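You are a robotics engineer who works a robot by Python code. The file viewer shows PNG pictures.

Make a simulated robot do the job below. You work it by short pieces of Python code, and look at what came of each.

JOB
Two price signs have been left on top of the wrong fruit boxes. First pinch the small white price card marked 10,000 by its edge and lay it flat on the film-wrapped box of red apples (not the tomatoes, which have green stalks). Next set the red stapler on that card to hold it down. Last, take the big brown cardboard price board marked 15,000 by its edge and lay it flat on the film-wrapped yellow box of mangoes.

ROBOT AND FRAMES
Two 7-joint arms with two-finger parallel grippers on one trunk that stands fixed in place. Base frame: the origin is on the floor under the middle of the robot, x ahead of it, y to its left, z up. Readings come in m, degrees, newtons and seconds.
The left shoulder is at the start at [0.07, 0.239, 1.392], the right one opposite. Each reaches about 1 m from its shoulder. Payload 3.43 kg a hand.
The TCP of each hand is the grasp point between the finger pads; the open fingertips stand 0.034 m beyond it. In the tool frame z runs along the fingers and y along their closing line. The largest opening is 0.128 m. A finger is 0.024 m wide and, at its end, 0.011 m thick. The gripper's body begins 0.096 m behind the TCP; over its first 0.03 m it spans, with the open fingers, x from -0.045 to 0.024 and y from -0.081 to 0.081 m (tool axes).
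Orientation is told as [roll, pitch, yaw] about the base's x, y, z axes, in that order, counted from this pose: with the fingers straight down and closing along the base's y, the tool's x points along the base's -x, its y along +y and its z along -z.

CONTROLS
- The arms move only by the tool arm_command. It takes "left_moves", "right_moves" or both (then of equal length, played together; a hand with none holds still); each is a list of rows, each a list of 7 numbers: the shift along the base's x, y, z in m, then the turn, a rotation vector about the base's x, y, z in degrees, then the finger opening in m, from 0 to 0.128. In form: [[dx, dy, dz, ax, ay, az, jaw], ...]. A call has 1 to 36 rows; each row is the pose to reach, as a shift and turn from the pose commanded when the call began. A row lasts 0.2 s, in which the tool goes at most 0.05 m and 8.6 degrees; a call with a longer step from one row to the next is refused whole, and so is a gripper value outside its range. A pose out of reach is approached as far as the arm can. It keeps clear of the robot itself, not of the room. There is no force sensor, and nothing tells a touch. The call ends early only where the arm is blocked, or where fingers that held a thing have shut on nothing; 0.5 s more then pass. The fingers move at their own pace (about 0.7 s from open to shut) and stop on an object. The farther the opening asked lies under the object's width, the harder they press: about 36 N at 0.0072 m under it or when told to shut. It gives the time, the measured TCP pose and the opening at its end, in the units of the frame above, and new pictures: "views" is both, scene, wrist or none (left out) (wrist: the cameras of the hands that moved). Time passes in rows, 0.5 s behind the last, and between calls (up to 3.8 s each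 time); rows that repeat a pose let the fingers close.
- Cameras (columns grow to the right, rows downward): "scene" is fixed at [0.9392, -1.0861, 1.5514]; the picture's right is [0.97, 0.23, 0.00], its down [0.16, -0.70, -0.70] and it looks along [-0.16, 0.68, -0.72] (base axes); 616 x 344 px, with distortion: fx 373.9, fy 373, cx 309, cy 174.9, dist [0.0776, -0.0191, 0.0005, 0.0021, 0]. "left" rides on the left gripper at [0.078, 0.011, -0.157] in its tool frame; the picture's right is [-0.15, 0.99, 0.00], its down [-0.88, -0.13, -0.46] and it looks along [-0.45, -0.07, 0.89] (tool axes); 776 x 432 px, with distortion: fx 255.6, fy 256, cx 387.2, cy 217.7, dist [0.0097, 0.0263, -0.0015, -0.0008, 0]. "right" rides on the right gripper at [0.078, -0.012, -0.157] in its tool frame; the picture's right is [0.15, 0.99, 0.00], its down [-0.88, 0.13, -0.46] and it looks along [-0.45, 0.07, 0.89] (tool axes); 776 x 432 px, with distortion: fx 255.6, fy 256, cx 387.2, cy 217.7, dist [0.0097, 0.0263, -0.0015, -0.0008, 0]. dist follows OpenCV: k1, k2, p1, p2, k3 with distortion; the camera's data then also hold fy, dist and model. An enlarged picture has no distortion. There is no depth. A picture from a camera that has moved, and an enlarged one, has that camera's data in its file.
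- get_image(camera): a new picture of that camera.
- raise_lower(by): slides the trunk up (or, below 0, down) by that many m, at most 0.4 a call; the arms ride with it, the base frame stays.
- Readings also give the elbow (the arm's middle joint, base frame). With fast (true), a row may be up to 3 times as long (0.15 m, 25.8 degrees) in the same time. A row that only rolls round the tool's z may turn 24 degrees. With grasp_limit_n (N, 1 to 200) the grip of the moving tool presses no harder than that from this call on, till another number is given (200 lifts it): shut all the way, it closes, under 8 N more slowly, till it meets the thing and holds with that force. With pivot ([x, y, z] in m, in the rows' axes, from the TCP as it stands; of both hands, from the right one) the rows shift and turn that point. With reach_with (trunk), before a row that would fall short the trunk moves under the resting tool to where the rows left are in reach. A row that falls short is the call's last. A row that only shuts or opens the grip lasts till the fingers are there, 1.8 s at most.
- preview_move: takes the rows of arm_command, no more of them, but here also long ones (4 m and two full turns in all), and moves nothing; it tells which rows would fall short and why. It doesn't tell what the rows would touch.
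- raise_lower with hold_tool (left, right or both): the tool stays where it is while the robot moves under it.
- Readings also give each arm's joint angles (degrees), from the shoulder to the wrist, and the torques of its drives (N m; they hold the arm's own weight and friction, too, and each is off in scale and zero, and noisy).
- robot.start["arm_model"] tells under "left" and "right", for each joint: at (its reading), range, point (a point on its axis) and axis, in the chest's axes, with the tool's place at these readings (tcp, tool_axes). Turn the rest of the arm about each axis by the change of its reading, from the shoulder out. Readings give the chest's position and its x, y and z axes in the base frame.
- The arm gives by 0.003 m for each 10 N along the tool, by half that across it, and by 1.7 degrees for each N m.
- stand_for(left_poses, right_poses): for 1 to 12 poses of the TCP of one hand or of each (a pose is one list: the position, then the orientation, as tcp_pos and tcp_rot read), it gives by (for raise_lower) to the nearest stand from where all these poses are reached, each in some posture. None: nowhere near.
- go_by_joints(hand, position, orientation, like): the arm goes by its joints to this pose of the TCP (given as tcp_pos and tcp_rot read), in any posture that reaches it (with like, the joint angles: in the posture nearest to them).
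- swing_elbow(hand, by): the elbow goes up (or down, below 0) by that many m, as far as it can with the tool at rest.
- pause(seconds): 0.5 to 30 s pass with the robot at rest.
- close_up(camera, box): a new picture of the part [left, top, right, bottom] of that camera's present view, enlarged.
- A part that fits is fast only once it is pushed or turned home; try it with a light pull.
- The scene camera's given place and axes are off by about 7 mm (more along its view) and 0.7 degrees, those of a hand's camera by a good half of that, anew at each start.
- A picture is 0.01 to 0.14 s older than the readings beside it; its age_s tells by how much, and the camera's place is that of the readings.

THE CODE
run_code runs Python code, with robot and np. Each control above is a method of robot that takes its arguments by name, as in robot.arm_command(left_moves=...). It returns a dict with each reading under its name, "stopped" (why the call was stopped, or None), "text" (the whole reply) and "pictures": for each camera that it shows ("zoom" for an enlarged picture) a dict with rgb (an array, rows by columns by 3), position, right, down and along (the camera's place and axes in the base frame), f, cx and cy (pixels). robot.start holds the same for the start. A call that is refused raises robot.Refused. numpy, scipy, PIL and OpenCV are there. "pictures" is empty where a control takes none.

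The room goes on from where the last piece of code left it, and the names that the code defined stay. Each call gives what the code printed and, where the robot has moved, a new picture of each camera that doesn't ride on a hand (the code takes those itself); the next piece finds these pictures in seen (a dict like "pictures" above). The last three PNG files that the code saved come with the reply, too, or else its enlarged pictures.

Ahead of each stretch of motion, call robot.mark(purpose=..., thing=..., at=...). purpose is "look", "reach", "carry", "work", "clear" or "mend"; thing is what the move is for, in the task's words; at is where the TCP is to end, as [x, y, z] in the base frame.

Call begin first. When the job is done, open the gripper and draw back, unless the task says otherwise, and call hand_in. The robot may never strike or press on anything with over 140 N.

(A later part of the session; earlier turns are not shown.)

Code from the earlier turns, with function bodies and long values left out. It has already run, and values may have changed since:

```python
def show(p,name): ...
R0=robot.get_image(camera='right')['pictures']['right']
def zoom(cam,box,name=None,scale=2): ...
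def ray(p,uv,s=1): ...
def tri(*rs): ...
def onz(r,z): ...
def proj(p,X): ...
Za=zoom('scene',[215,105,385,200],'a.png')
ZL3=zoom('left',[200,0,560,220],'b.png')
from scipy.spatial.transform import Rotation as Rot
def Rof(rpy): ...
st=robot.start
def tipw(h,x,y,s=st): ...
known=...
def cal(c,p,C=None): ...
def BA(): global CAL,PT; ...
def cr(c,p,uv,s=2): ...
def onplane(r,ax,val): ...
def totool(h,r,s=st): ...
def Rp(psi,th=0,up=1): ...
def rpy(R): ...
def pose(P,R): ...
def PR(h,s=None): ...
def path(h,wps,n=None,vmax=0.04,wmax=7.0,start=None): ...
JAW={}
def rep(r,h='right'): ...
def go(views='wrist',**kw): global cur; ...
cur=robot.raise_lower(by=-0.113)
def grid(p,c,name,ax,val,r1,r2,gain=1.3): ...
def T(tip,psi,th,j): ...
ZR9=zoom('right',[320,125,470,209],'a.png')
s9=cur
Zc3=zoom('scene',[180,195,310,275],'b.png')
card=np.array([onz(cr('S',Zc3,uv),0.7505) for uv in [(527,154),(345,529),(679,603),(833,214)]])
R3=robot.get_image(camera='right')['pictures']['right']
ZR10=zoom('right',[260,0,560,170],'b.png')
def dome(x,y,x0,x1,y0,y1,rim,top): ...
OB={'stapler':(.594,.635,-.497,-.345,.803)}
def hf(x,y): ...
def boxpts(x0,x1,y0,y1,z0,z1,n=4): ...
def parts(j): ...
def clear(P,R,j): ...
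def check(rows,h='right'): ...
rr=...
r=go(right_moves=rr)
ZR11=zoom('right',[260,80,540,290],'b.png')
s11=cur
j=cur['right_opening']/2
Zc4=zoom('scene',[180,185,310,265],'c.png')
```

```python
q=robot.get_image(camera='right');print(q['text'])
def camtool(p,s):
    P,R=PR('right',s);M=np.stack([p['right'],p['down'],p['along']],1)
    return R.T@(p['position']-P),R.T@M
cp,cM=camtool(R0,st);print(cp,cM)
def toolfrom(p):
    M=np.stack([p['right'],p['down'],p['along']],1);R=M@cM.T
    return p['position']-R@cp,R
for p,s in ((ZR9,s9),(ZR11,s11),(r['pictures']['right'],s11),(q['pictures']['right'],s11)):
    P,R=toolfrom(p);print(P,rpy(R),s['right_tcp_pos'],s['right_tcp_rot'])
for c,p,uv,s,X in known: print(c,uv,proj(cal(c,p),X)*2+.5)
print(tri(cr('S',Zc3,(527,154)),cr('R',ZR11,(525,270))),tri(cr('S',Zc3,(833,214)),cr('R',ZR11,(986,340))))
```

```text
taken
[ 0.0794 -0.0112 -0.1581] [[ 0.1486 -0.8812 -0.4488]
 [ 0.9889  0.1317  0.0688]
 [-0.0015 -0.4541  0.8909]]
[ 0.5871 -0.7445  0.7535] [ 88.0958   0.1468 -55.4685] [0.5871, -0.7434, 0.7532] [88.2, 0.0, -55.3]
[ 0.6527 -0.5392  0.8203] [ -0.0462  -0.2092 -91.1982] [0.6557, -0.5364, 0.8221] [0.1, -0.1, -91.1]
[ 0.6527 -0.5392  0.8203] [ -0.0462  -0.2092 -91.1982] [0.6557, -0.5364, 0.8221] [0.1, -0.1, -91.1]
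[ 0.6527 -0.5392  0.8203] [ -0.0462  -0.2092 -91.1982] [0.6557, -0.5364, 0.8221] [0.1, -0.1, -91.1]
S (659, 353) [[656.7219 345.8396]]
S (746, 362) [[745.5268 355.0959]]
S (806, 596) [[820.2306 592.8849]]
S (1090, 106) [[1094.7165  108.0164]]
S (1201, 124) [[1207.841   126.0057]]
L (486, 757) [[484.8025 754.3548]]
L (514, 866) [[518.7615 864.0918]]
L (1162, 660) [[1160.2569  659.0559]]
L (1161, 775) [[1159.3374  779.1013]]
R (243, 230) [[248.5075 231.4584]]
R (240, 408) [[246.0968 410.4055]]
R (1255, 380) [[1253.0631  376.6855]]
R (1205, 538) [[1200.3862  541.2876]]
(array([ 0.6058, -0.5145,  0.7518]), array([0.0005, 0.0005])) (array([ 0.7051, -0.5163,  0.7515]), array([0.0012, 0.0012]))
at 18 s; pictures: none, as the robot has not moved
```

```python
cp=np.array([0.078,-0.012,-0.157])
CMD={'right':(np.array([0.6537,-0.537,0.821]),Rp(-1.1,90))}
def PR(h,s=None):
    if s is None and h in CMD: return CMD[h]
    s=s or cur; return np.array(s[h+'_tcp_pos'],float),Rof(s[h+'_tcp_rot'])
def go(views='wrist',**kw):
    global cur
    r=robot.arm_command(views=views,**kw);cur=r
    w=kw['right_moves'][-1];JAW['right']=w[6];rep(r)
    P0,R0_=CMD['right'];CMD['right']=(P0+w[:3],Rot.from_rotvec(w[3:6],degrees=True).as_matrix()@R0_)
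    if r['stopped']: print(r['text'])
    print('cmd',CMD['right'][0],rpy(CMD['right'][1]))
    if 'right' in r['pictures']:
        P,R=toolfrom(r['pictures']['right']);print('from cam',P,rpy(R))
    return r
rr=path('right',[T([0.6553,-0.537,0.7462],-0.95,90,0.118)],vmax=0.018)
rr+= [rr[-1][:6]+[0.085]]
robot.mark(purpose='reach',thing='small white price card marked 10,000',at=[0.6553,-0.537,0.7802])
r=go(right_moves=rr,grasp_limit_n=12)
ZR12=zoom('right',[260,80,540,290],'a.png')
Zc5=zoom('scene',[180,185,310,265],'b.png')
```

```text
t 21.0 stopped None
right_tcp_pos [0.658, -0.5347, 0.7796]
right_tcp_rot [0.0, 0.0, -90.9]
right_opening 0.0996
right_joint angles [97.0, 56.1, -78.9, 69.4, 87.7, -107.0, 104.1]
right_joint torques [14.99, -2.09, 11.3, 1.67, 0.13, -0.06, -0.07]
right_elbow [0.331, -0.5781, 0.92]
chest [0.0026, -0.0007, 0.8806]
tip [ 0.658  -0.5347  0.7456] yaw 0.0 pitch 90.0 roll 0.0
cmd [ 0.6553 -0.537   0.7802] [  0.     0.   -90.95]
from cam [ 0.6554 -0.535   0.7805] [ -0.0892  -0.0675 -90.9625]
at 21 s; pictures: scene, a.png, b.png
```

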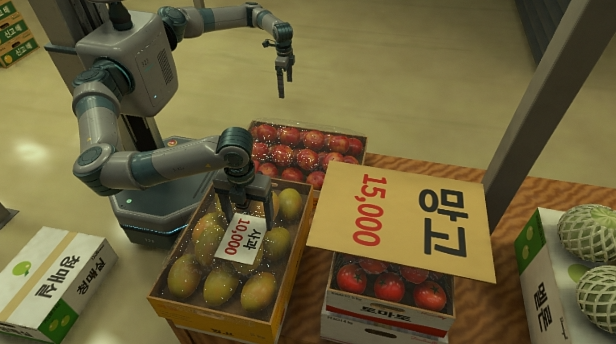

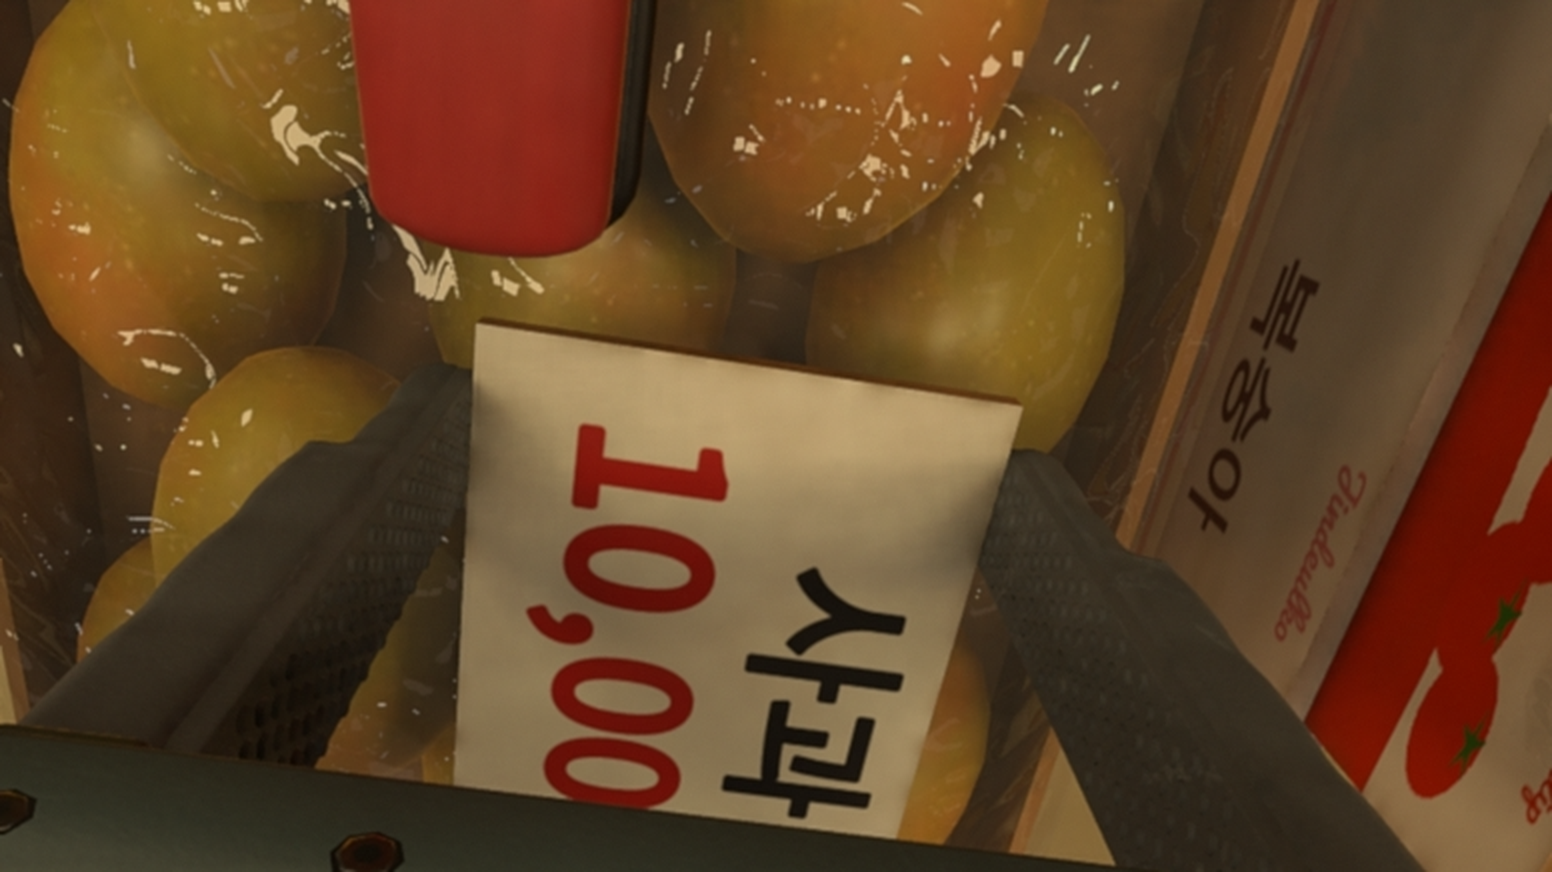

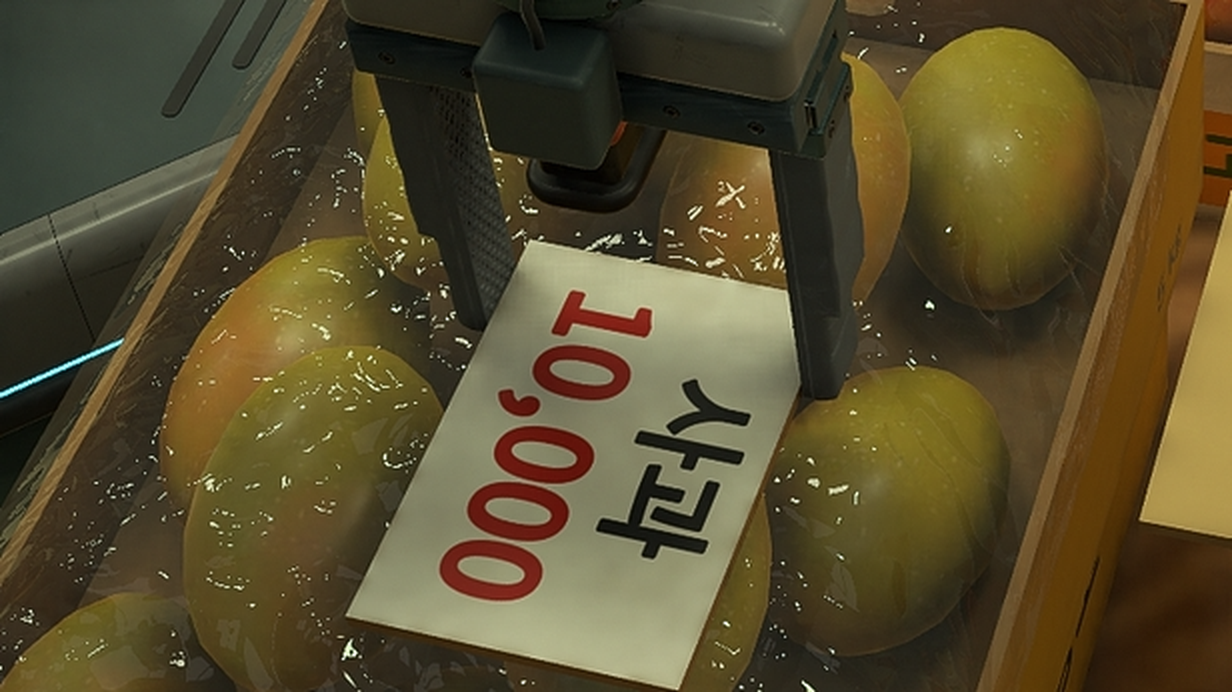

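```python
for nm,a,ra,b in [('A2',(543,233),73,(843,263)),('A3',(718,257),75,(866,476)),('B2',(489,366),78,(622,301)),('B3',(675,395),78,(662,508))]:
    X,e=tri(cr('S',Za,a),cr('L',ZL3,b));rad=ra/2/Za['f']*((X-Za['position'])@Za['along']);print(nm,X,e,rad,X[2]+rad)
rr=path('right',[T([0.656,-0.535,0.805],-0.95,90,0.085),T([0.66,-0.48,0.83],-0.8,90,0.085),T([0.66,-0.21,0.828],0,90,0.085),T([0.66,-0.06,0.745],0,90,0.085),T([0.66,-0.008,0.665],0,90,0.085)])
check(rr)
```

```text
A2 [0.6153 0.0048 0.5945] [0.0006 0.0006] 0.039653314348001054 0.6341849148824509
A3 [0.7129 0.0039 0.5965] [0.0003 0.0003] 0.04025536593471051 0.636731732839243
B2 [ 0.6154 -0.1045  0.5951] [0.0008 0.0008] 0.0402314941634489 0.6353488571263874
B3 [ 0.7136 -0.1053  0.5956] [0.001 0.001] 0.039756926405671286 0.6353296357045235
[ 0.655 -0.537  0.77 ] 0.085 {'tip': 0.024, 'fing': 0.058, 'body': 0.15, 'cam': 0.151, 'wrist': 0.151}
[ 0.656 -0.535  0.805] 0.085 {'tip': 0.059, 'fing': 0.093, 'body': 0.185, 'cam': 0.186, 'wrist': 0.186}
[ 0.659 -0.505  0.825] 0.085 {'tip': 0.022, 'fing': 0.056, 'body': 0.148, 'cam': 0.206, 'wrist': 0.206}
[ 0.66  -0.464  0.83 ] 0.085 {'tip': 0.027, 'fing': 0.061, 'body': 0.153, 'cam': 0.211, 'wrist': 0.211}
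[ 0.66  -0.426  0.83 ] 0.085 {'tip': 0.027, 'fing': 0.061, 'body': 0.153, 'cam': 0.211, 'wrist': 0.211}
[ 0.66  -0.387  0.83 ] 0.085 {'tip': 0.027, 'fing': 0.061, 'body': 0.153, 'cam': 0.283, 'wrist': 0.211}
[ 0.66  -0.347  0.83 ] 0.085 {'tip': 0.027, 'fing': 0.061, 'body': 0.153, 'cam': 1.014, 'wrist': 0.211}
[ 0.66  -0.307  0.829] 0.085 {'tip': 0.105, 'fing': 0.139, 'body': 0.16, 'cam': 0.414, 'wrist': 0.21}
[ 0.66  -0.267  0.829] 0.085 {'tip': 0.829, 'fing': 0.863, 'body': 0.243, 'cam': 0.38, 'wrist': 0.29}
[ 0.66  -0.229  0.828] 0.085 {'tip': 0.245, 'fing': 0.279, 'body': 0.35, 'cam': 0.374, 'wrist': 0.385}
[ 0.66  -0.193  0.826] 0.085 {'tip': 0.2, 'fing': 0.234, 'body': 0.319, 'cam': 0.372, 'wrist': 0.372}
[ 0.66  -0.156  0.814] 0.085 {'tip': 0.176, 'fing': 0.21, 'body': 0.302, 'cam': 0.36, 'wrist': 0.36}
[ 0.66  -0.12   0.794] 0.085 {'tip': 0.156, 'fing': 0.19, 'body': 0.282, 'cam': 0.34, 'wrist': 0.34}
[ 0.66  -0.087  0.769] 0.085 {'tip': 0.131, 'fing': 0.165, 'body': 0.257, 'cam': 0.315, 'wrist': 0.315}
[ 0.66  -0.059  0.744] 0.085 {'tip': 0.106, 'fing': 0.14, 'body': 0.232, 'cam': 0.29, 'wrist': 0.29}
[ 0.66  -0.035  0.715] 0.085 {'tip': 0.077, 'fing': 0.111, 'body': 0.203, 'cam': 0.261, 'wrist': 0.261}
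[ 0.66  -0.015  0.68 ] 0.085 {'tip': 0.042, 'fing': 0.076, 'body': 0.168, 'cam': 0.226, 'wrist': 0.226}
[ 0.66  -0.008  0.665] 0.085 {'tip': 0.027, 'fing': 0.061, 'body': 0.153, 'cam': 0.212, 'wrist': 0.211}
every row is in reach
at 21 s; pictures: scene
```

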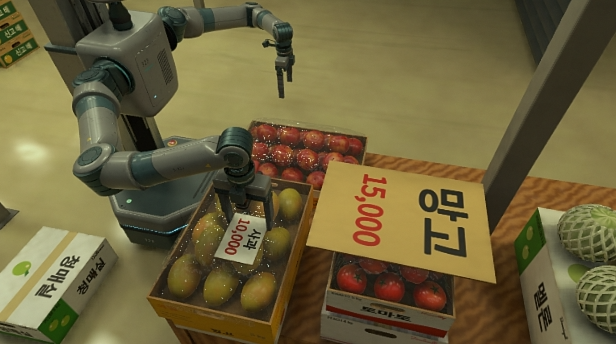

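```python
robot.mark(purpose='carry',thing='small white price card marked 10,000',at=[0.66,-0.008,0.671])
r=go(right_moves=rr);show(r['pictures']['right'],'c.png')
ZR13=zoom('right',[260,80,540,290],'a.png')
Za2=zoom('scene',[215,105,385,200],'b.png')
```

```text
t 25.9 stopped None
right_tcp_pos [0.6609, -0.0089, 0.6992]
right_tcp_rot [-0.2, -0.1, -89.9]
right_opening 0.0996
right_joint angles [100.3, 12.5, -97.5, 78.7, 100.8, -86.9, 155.3]
right_joint torques [20.29, 1.17, 13.61, -0.97, 0.17, -0.03, -0.14]
right_elbow [0.4878, -0.3009, 0.951]
chest [0.0032, 0.0005, 0.878]
tip [ 0.6608 -0.009   0.6652] yaw -153.3 pitch 89.8 roll -0.1
cmd [ 0.66  -0.008  0.699] [  0.   0. -90.]
from cam [ 0.6623 -0.0077  0.6997] [ -0.2346  -0.236  -90.1196]
at 26 s; pictures: scene, c.png, a.png, b.png
```

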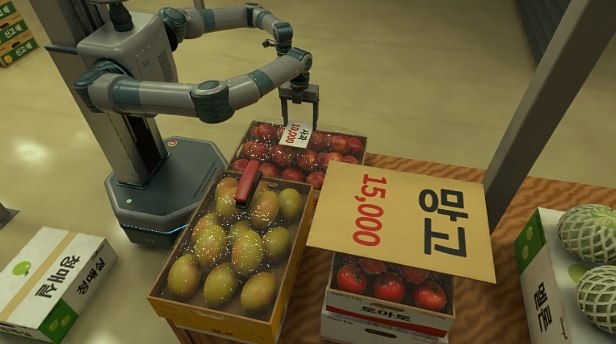

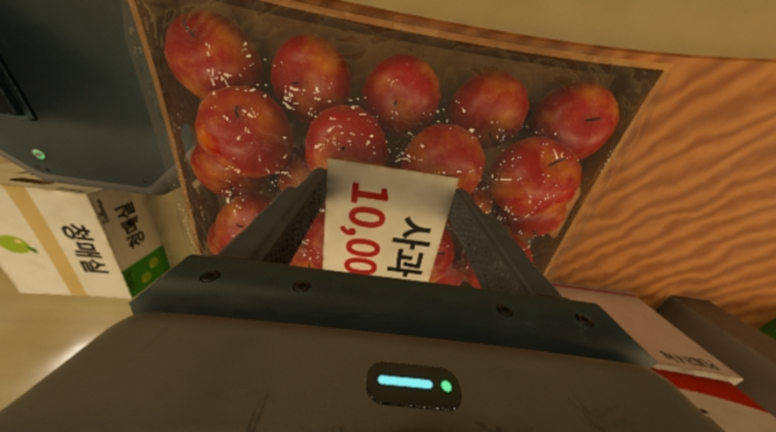

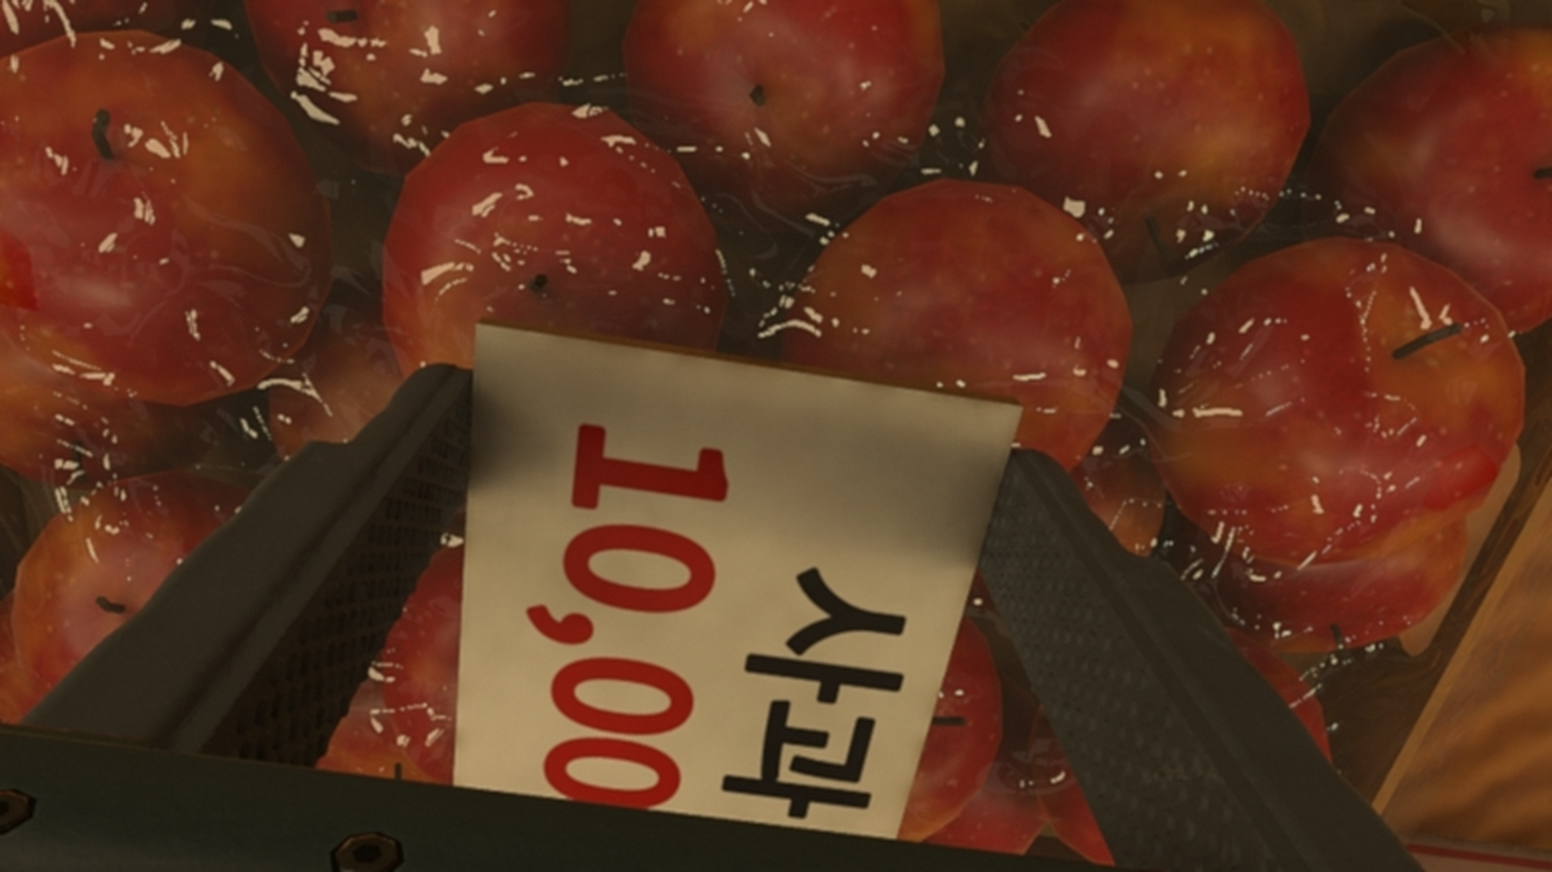

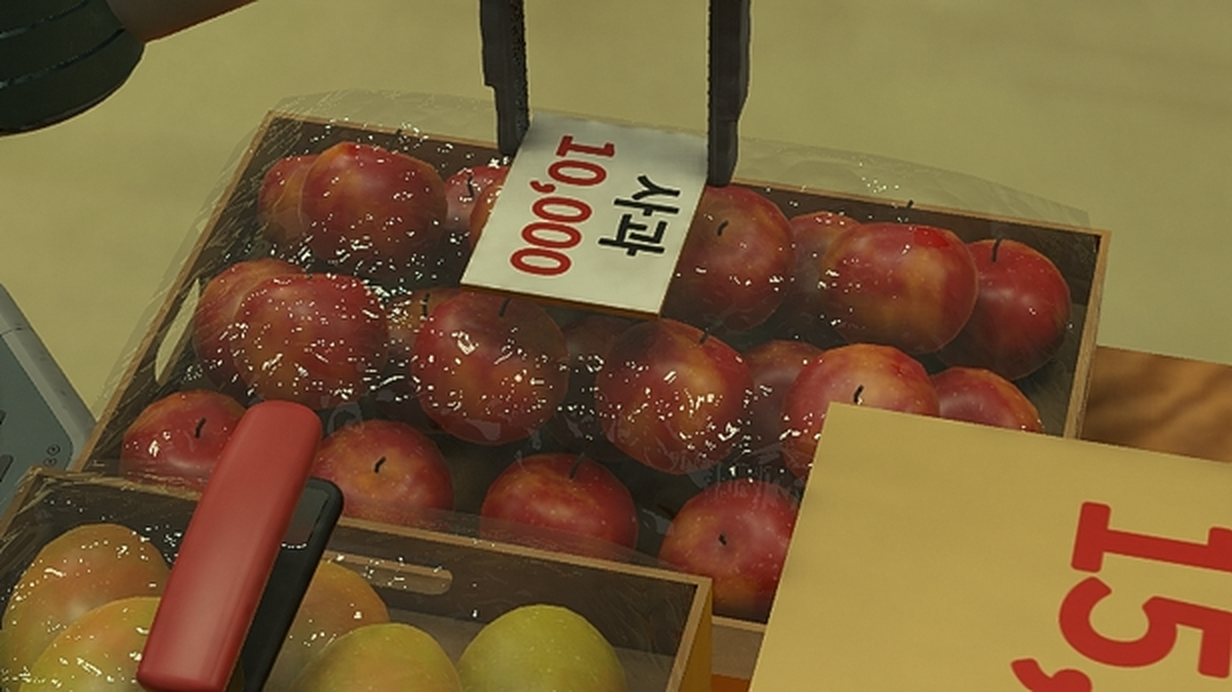

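```python
print(tri(cr('S',Za,(549,158)),cr('R',ZR13,(541,281))),tri(cr('S',Za,(911,203)),cr('R',ZR13,(1459,330))))
rr=path('right',[T([0.66,-0.006,0.637],0,90,0.085)],vmax=0.014)
rr+=[rr[-1][:6]+[0.118]]
r=go(right_moves=rr)
ZR14=zoom('right',[260,80,540,290],'a.png')
Za3=zoom('scene',[215,105,385,200],'b.png')
```

```text
(array([0.6181, 0.0149, 0.6388]), array([0.0001, 0.0001])) (array([0.8114, 0.0313, 0.6296]), array([0.0001, 0.0001]))
t 27.2 stopped None
right_tcp_pos [0.6619, -0.0044, 0.6739]
right_tcp_rot [0.0, 0.0, -90.0]
right_opening 0.1186
right_joint angles [98.2, 12.2, -98.1, 78.9, 98.9, -85.3, 155.7]
right_joint torques [16.82, -1.1, 10.16, -0.88, 0.21, 0.28, -0.14]
right_elbow [0.4933, -0.2992, 0.9334]
chest [0.0042, 0.0016, 0.8783]
tip [ 0.6619 -0.0044  0.6399] yaw 0.0 pitch 90.0 roll 0.0
cmd [ 0.66  -0.006  0.671] [  0.   0. -90.]
from cam [ 0.6608 -0.0071  0.6742] [ -0.0707  -0.1516 -90.0888]
at 27 s; pictures: scene, a.png, b.png
```

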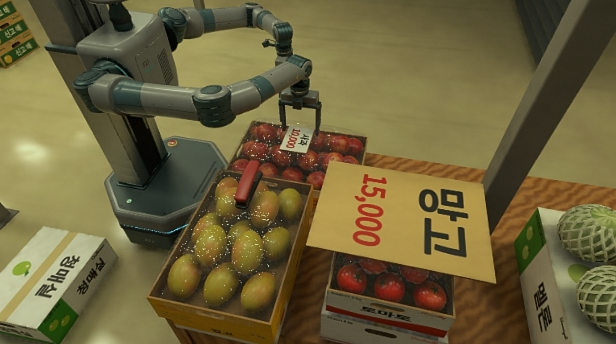

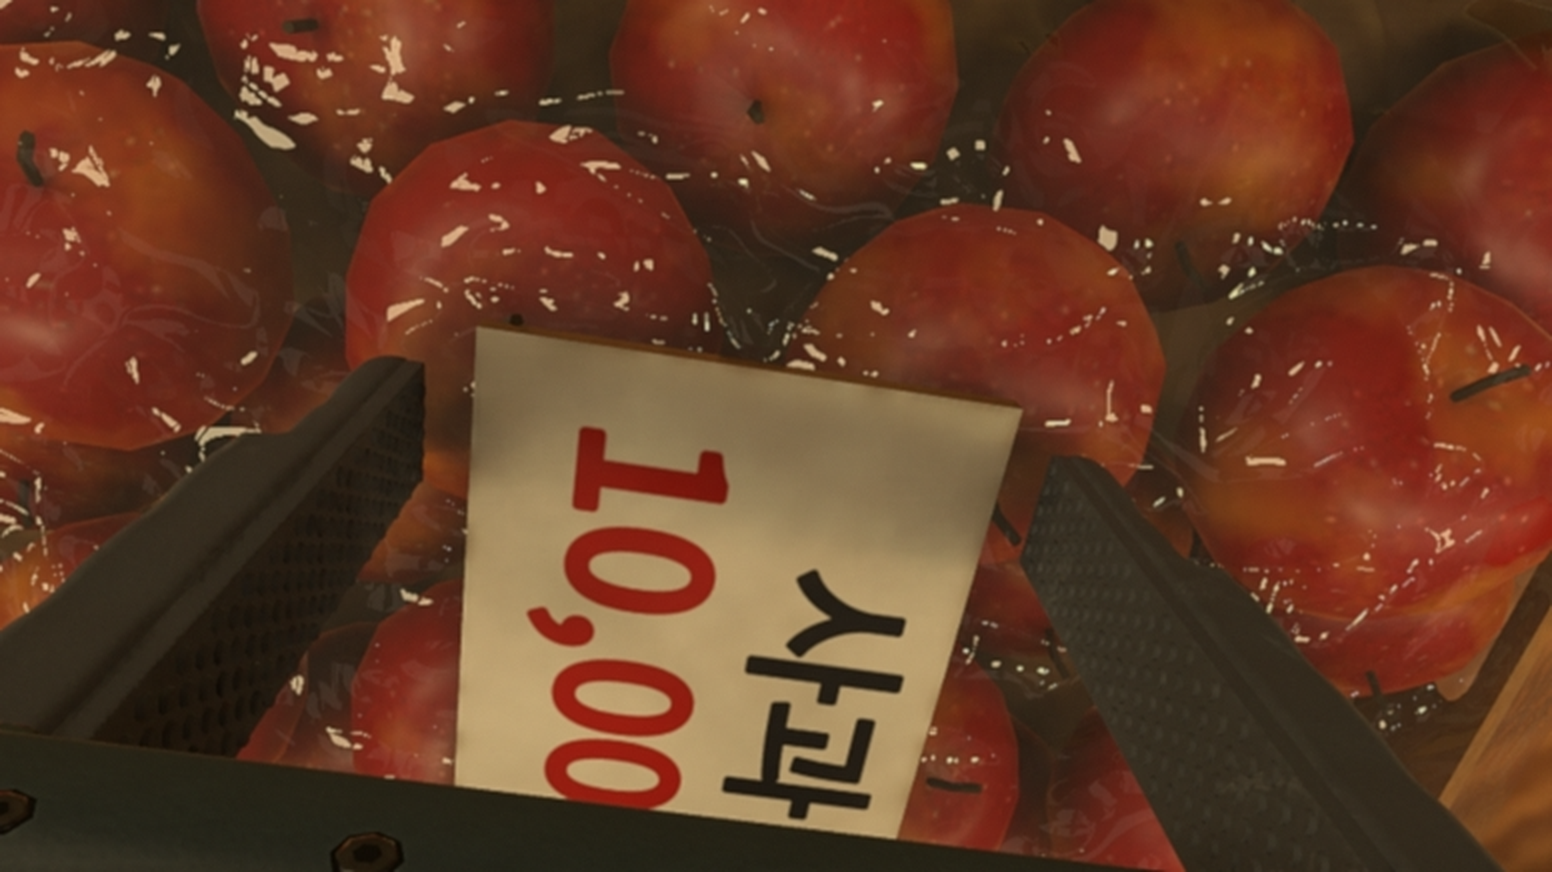

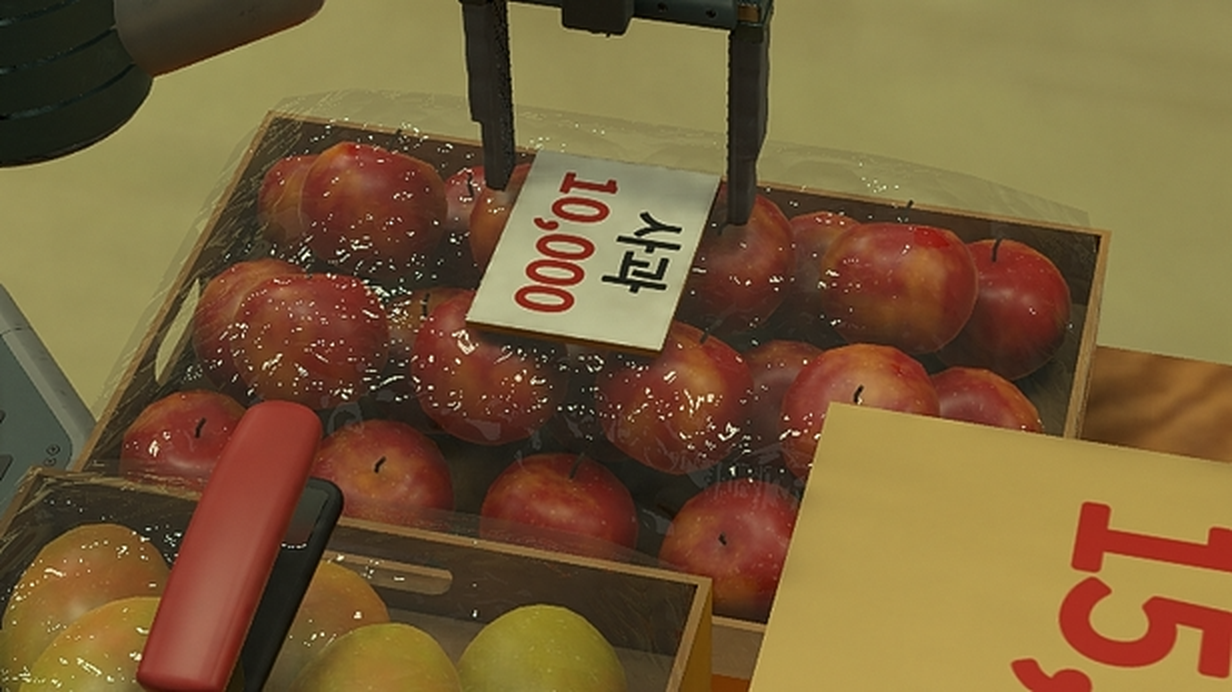

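```python
print(tri(cr('S',Za3,(538,149)),cr('R',ZR14,(476,326))),tri(cr('S',Za3,(721,175)),cr('R',ZR14,(1022,409))))
card=np.array([onz(cr('S',Za3,uv),0.6452) for uv in [(538,149),(466,319),(661,350),(721,175)]]);print(card,card.mean(0))
rr=path('right',[T([0.66,-0.012,0.685],0,90,0.118),T([0.648,-0.09,0.76],0,90,0.105),T([0.625,-0.27,0.822],0,90,0.085),T([0.6145,-0.428,0.815],0,90,0.08)],vmax=0.043)
check(rr)
robot.mark(purpose='reach',thing='red stapler',at=[0.6145,-0.428,0.784])
r=go(right_moves=rr);show(r['pictures']['right'],'c.png')
ZR15=zoom('right',[220,50,580,300],'a.png')
Zs3=zoom('scene',[195,145,315,215],'b.png')
```

```text
(array([0.6116, 0.0137, 0.6449]), array([0.0012, 0.0012])) (array([0.7109, 0.0132, 0.6444]), array([0.0016, 0.0016]))
[[ 0.6129  0.0132  0.6452]
 [ 0.6128 -0.1254  0.6452]
 [ 0.7125 -0.1263  0.6452]
 [ 0.7124  0.0132  0.6452]] [ 0.6627 -0.0563  0.6452]
[ 0.66  -0.007  0.658] 0.118 {'tip': 0.02, 'fing': 0.054, 'body': 0.146, 'cam': 0.205, 'wrist': 0.204}
[ 0.66  -0.015  0.694] 0.117 {'tip': 0.056, 'fing': 0.09, 'body': 0.182, 'cam': 0.24, 'wrist': 0.24}
[ 0.656 -0.039  0.724] 0.112 {'tip': 0.086, 'fing': 0.12, 'body': 0.212, 'cam': 0.27, 'wrist': 0.27}
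[ 0.651 -0.073  0.75 ] 0.107 {'tip': 0.112, 'fing': 0.146, 'body': 0.238, 'cam': 0.296, 'wrist': 0.296}
[ 0.646 -0.106  0.769] 0.103 {'tip': 0.131, 'fing': 0.165, 'body': 0.257, 'cam': 0.315, 'wrist': 0.315}
[ 0.641 -0.141  0.787] 0.099 {'tip': 0.149, 'fing': 0.183, 'body': 0.275, 'cam': 0.333, 'wrist': 0.333}
[ 0.635 -0.179  0.803] 0.095 {'tip': 0.17, 'fing': 0.204, 'body': 0.292, 'cam': 0.349, 'wrist': 0.349}
[ 0.631 -0.217  0.815] 0.091 {'tip': 0.213, 'fing': 0.247, 'body': 0.324, 'cam': 0.361, 'wrist': 0.366}
[ 0.626 -0.256  0.821] 0.087 {'tip': 0.821, 'fing': 0.855, 'body': 0.25, 'cam': 0.369, 'wrist': 0.296}
[ 0.623 -0.294  0.822] 0.084 {'tip': 0.112, 'fing': 0.146, 'body': 0.217, 'cam': 0.392, 'wrist': 0.265}
[ 0.62  -0.333  0.822] 0.083 {'tip': 0.081, 'fing': 0.115, 'body': 0.145, 'cam': 1.006, 'wrist': 0.203}
[ 0.617 -0.372  0.82 ] 0.082 {'tip': 0.074, 'fing': 0.108, 'body': 0.151, 'cam': 0.286, 'wrist': 0.201}
[ 0.615 -0.412  0.817] 0.081 {'tip': 0.071, 'fing': 0.105, 'body': 0.148, 'cam': 0.198, 'wrist': 0.198}
[ 0.614 -0.428  0.815] 0.08 {'tip': 0.069, 'fing': 0.103, 'body': 0.146, 'cam': 0.196, 'wrist': 0.196}
every row is in reach
t 31.3 stopped None
right_tcp_pos [0.6166, -0.4265, 0.8471]
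right_tcp_rot [0.0, 0.0, -89.6]
right_opening 0.0792
right_joint angles [113.7, 54.5, -94.5, 85.0, 102.5, -105.7, 121.4]
right_joint torques [15.39, -7.44, 13.36, -0.68, 0.21, 0.0, -0.02]
right_elbow [0.3254, -0.5673, 0.9863]
chest [0.0037, 0.0009, 0.8781]
tip [ 0.6166 -0.4265  0.8131] yaw 0.0 pitch 90.0 roll 0.0
cmd [ 0.6145 -0.428   0.849 ] [  0.   0. -90.]
from cam [ 0.6169 -0.4278  0.8463] [ -0.1114  -0.0349 -89.8292]
at 31 s; pictures: scene, c.png, a.png, b.png
```

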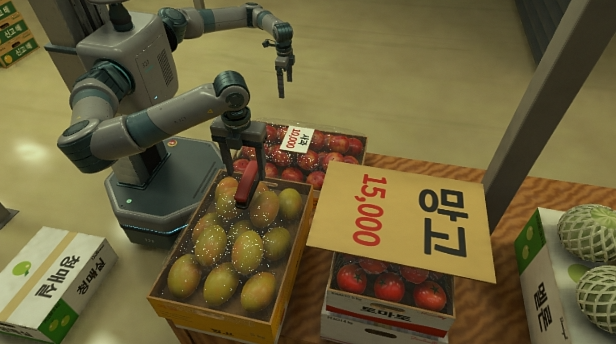

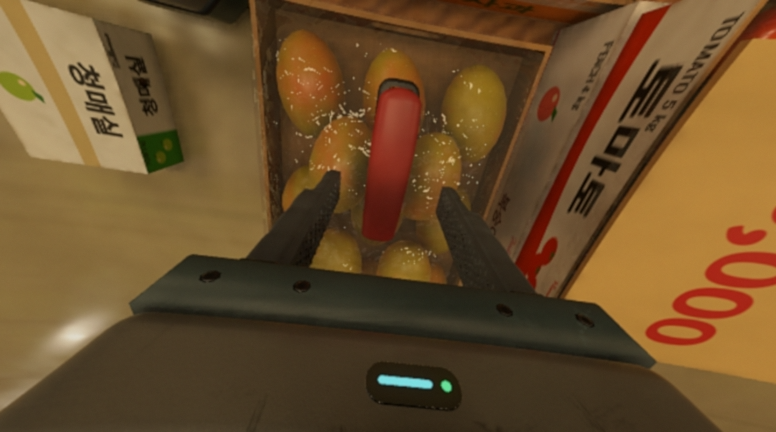

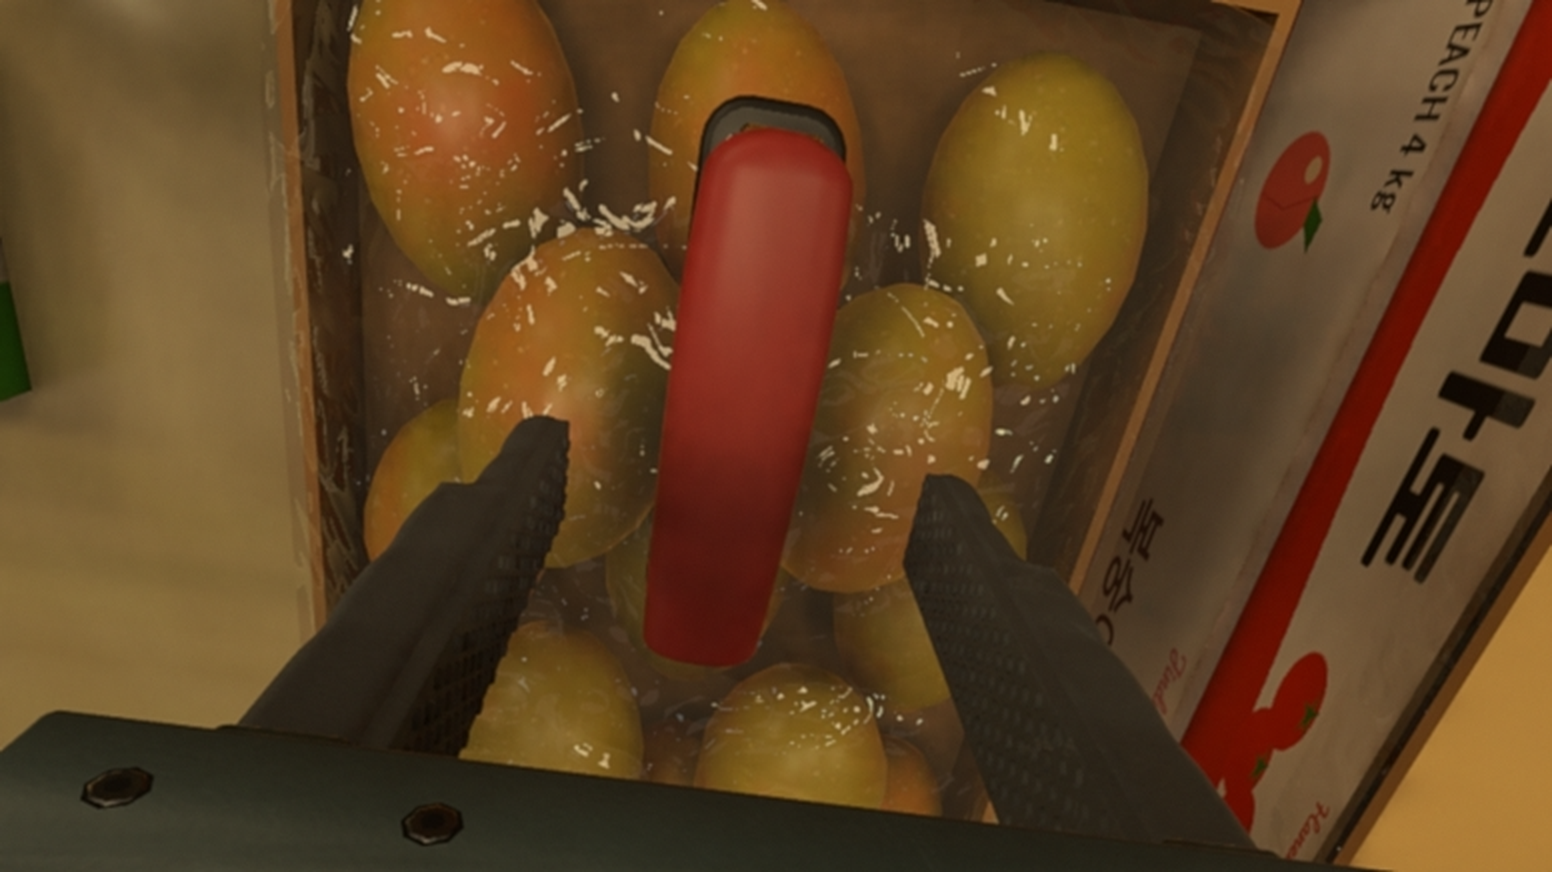

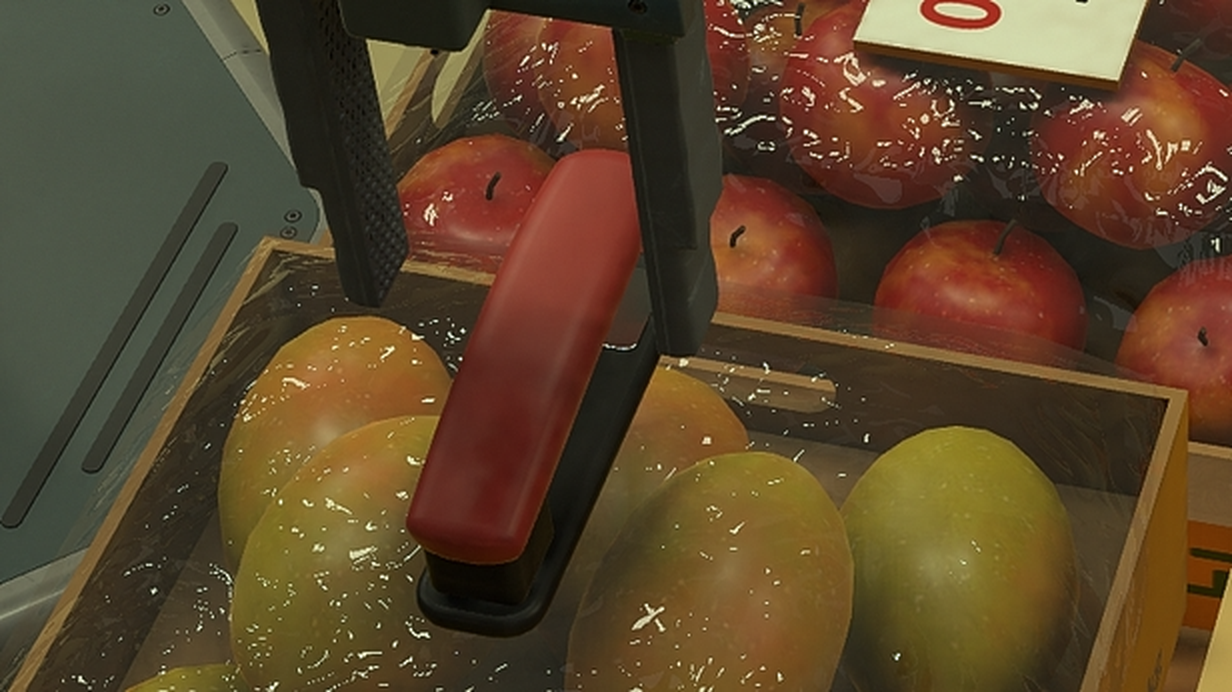

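```python
print(onz(cr('R',ZR15,(778,100)),0.753),onz(cr('R',ZR15,(700,665)),0.782))
rr=path('right',[T([0.6135,-0.428,0.7505],0,90,0.06)],vmax=0.025)
rr+=[rr[-1][:6]+[0.015]]
r=go(right_moves=rr,grasp_limit_n=20)
ZR16=zoom('right',[220,50,580,300],'a.png')
Zs4=zoom('scene',[195,145,315,215],'b.png')
rr=path('right',[T([0.614,-0.42,0.785],0,90,0.015),T([0.625,-0.35,0.80],0,90,0.015),T([0.655,-0.17,0.775],0,90,0.015),T([0.672,-0.07,0.70],0,90,0.015),T([0.673,-0.061,0.665],0,90,0.015)])
check(rr)
```

```text
[ 0.6122 -0.3475  0.753 ] [ 0.6139 -0.4939  0.782 ]
t 33.8 stopped None
right_tcp_pos [0.6156, -0.4264, 0.782]
right_tcp_rot [-0.3, -0.2, -89.7]
right_opening 0.0379
right_joint angles [107.9, 56.9, -94.9, 89.7, 99.8, -100.4, 123.0]
right_joint torques [15.54, -6.7, 13.72, -1.24, 0.12, -0.22, -0.08]
right_elbow [0.3194, -0.5775, 0.9568]
chest [0.0037, 0.0009, 0.8781]
tip [ 0.6154 -0.4265  0.748 ] yaw -146.0 pitch 89.6 roll -0.2
cmd [ 0.6135 -0.428   0.7845] [  0.   0. -90.]
from cam [ 0.6144 -0.4285  0.7821] [ -0.4464  -0.281  -89.8546]
[ 0.614 -0.425  0.773] 0.015 {'tip': -0.03, 'fing': 0.004, 'body': 0.104, 'cam': 0.154, 'wrist': 0.154}
[ 0.616 -0.406  0.792] 0.015 {'tip': -0.011, 'fing': 0.023, 'body': 0.123, 'cam': 0.173, 'wrist': 0.173}
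[ 0.623 -0.363  0.799] 0.015 {'tip': -0.004, 'fing': 0.03, 'body': 0.122, 'cam': 0.278, 'wrist': 0.18}
[ 0.629 -0.325  0.799] 0.015 {'tip': 0.062, 'fing': 0.096, 'body': 0.122, 'cam': 0.983, 'wrist': 0.18}
[ 0.635 -0.286  0.796] 0.015 {'tip': 0.098, 'fing': 0.132, 'body': 0.195, 'cam': 0.359, 'wrist': 0.244}
[ 0.642 -0.248  0.791] 0.015 {'tip': 0.791, 'fing': 0.825, 'body': 0.232, 'cam': 0.338, 'wrist': 0.278}
[ 0.648 -0.21   0.784] 0.015 {'tip': 0.174, 'fing': 0.208, 'body': 0.287, 'cam': 0.33, 'wrist': 0.333}
[ 0.654 -0.175  0.776] 0.015 {'tip': 0.142, 'fing': 0.176, 'body': 0.265, 'cam': 0.322, 'wrist': 0.322}
[ 0.66  -0.14   0.763] 0.015 {'tip': 0.125, 'fing': 0.159, 'body': 0.251, 'cam': 0.309, 'wrist': 0.309}
[ 0.666 -0.105  0.741] 0.015 {'tip': 0.103, 'fing': 0.137, 'body': 0.229, 'cam': 0.287, 'wrist': 0.287}
[ 0.671 -0.078  0.713] 0.015 {'tip': 0.075, 'fing': 0.109, 'body': 0.201, 'cam': 0.259, 'wrist': 0.259}
[ 0.673 -0.064  0.681] 0.015 {'tip': 0.043, 'fing': 0.077, 'body': 0.169, 'cam': 0.227, 'wrist': 0.227}
[ 0.673 -0.061  0.665] 0.015 {'tip': 0.027, 'fing': 0.061, 'body': 0.153, 'cam': 0.211, 'wrist': 0.211}
every row is in reach
at 34 s; pictures: scene, a.png, b.png
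```

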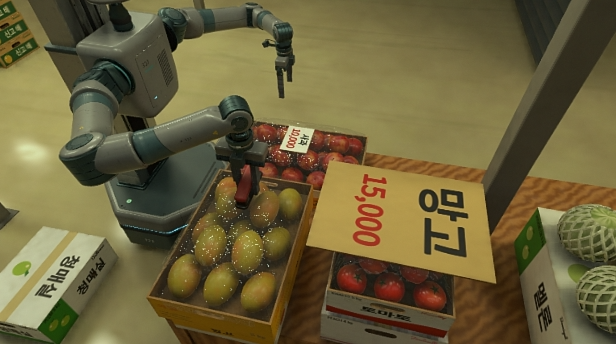

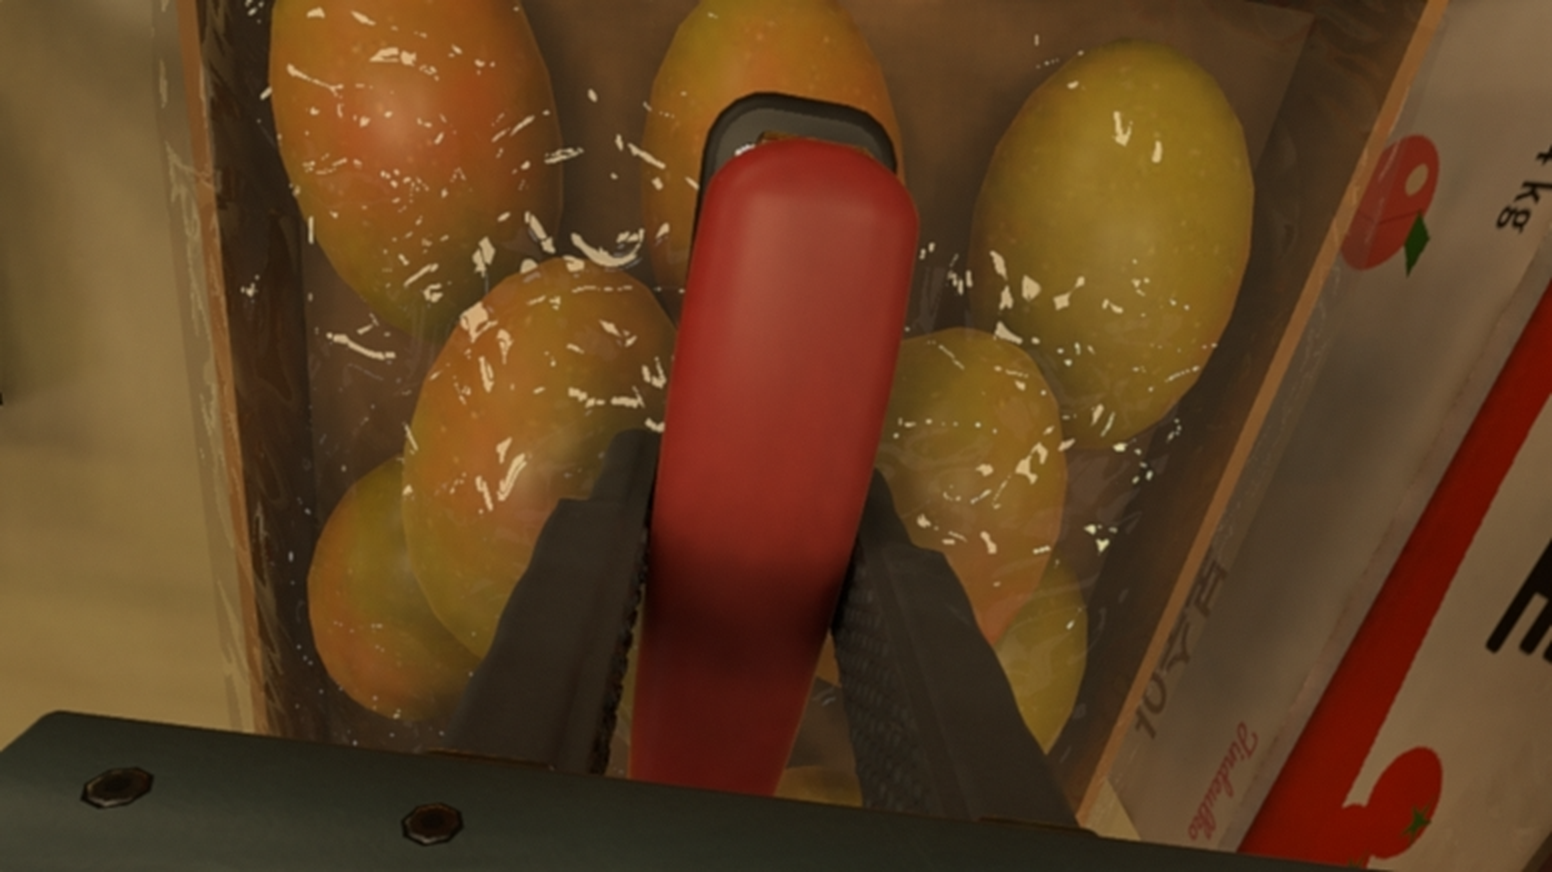

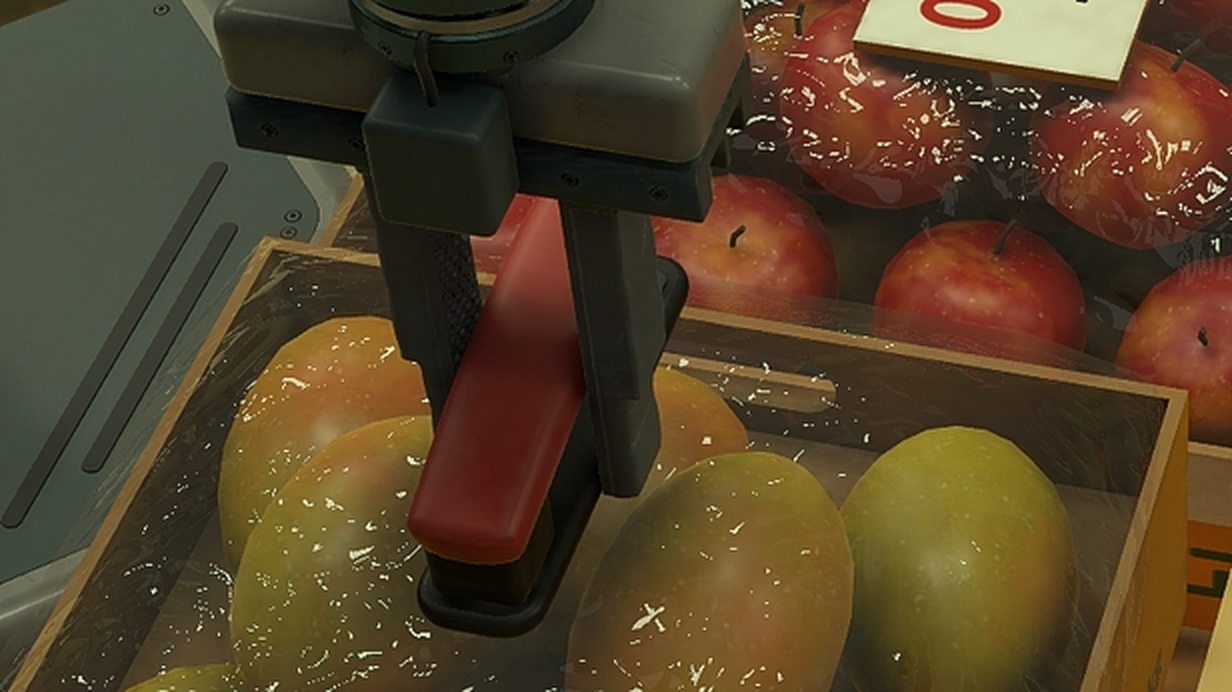

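```python
del OB['stapler']
robot.mark(purpose='carry',thing='red stapler',at=[0.673,-0.062,0.681])
r=go(right_moves=rr)
ZR17=zoom('right',[220,50,580,300],'a.png')
Za4=zoom('scene',[215,95,385,190],'b.png')
```

```text
t 37.5 stopped None
right_tcp_pos [0.6757, -0.0606, 0.6964]
right_tcp_rot [-0.3, 0.3, -89.8]
right_opening 0.0378
right_joint angles [99.1, 18.2, -96.1, 80.2, 99.1, -88.0, 151.2]
right_joint torques [21.77, 0.85, 14.82, -1.44, 0.17, -0.09, -0.12]
right_elbow [0.4837, -0.3409, 0.9417]
chest [0.0042, 0.0005, 0.8784]
tip [ 0.6755 -0.0604  0.6624] yaw 135.2 pitch 89.6 roll 0.3
cmd [ 0.673 -0.061  0.699] [  0.   0. -90.]
from cam [ 0.6746 -0.0601  0.6984] [ -0.2313   0.0968 -89.9752]
at 38 s; pictures: scene, a.png, b.png
```

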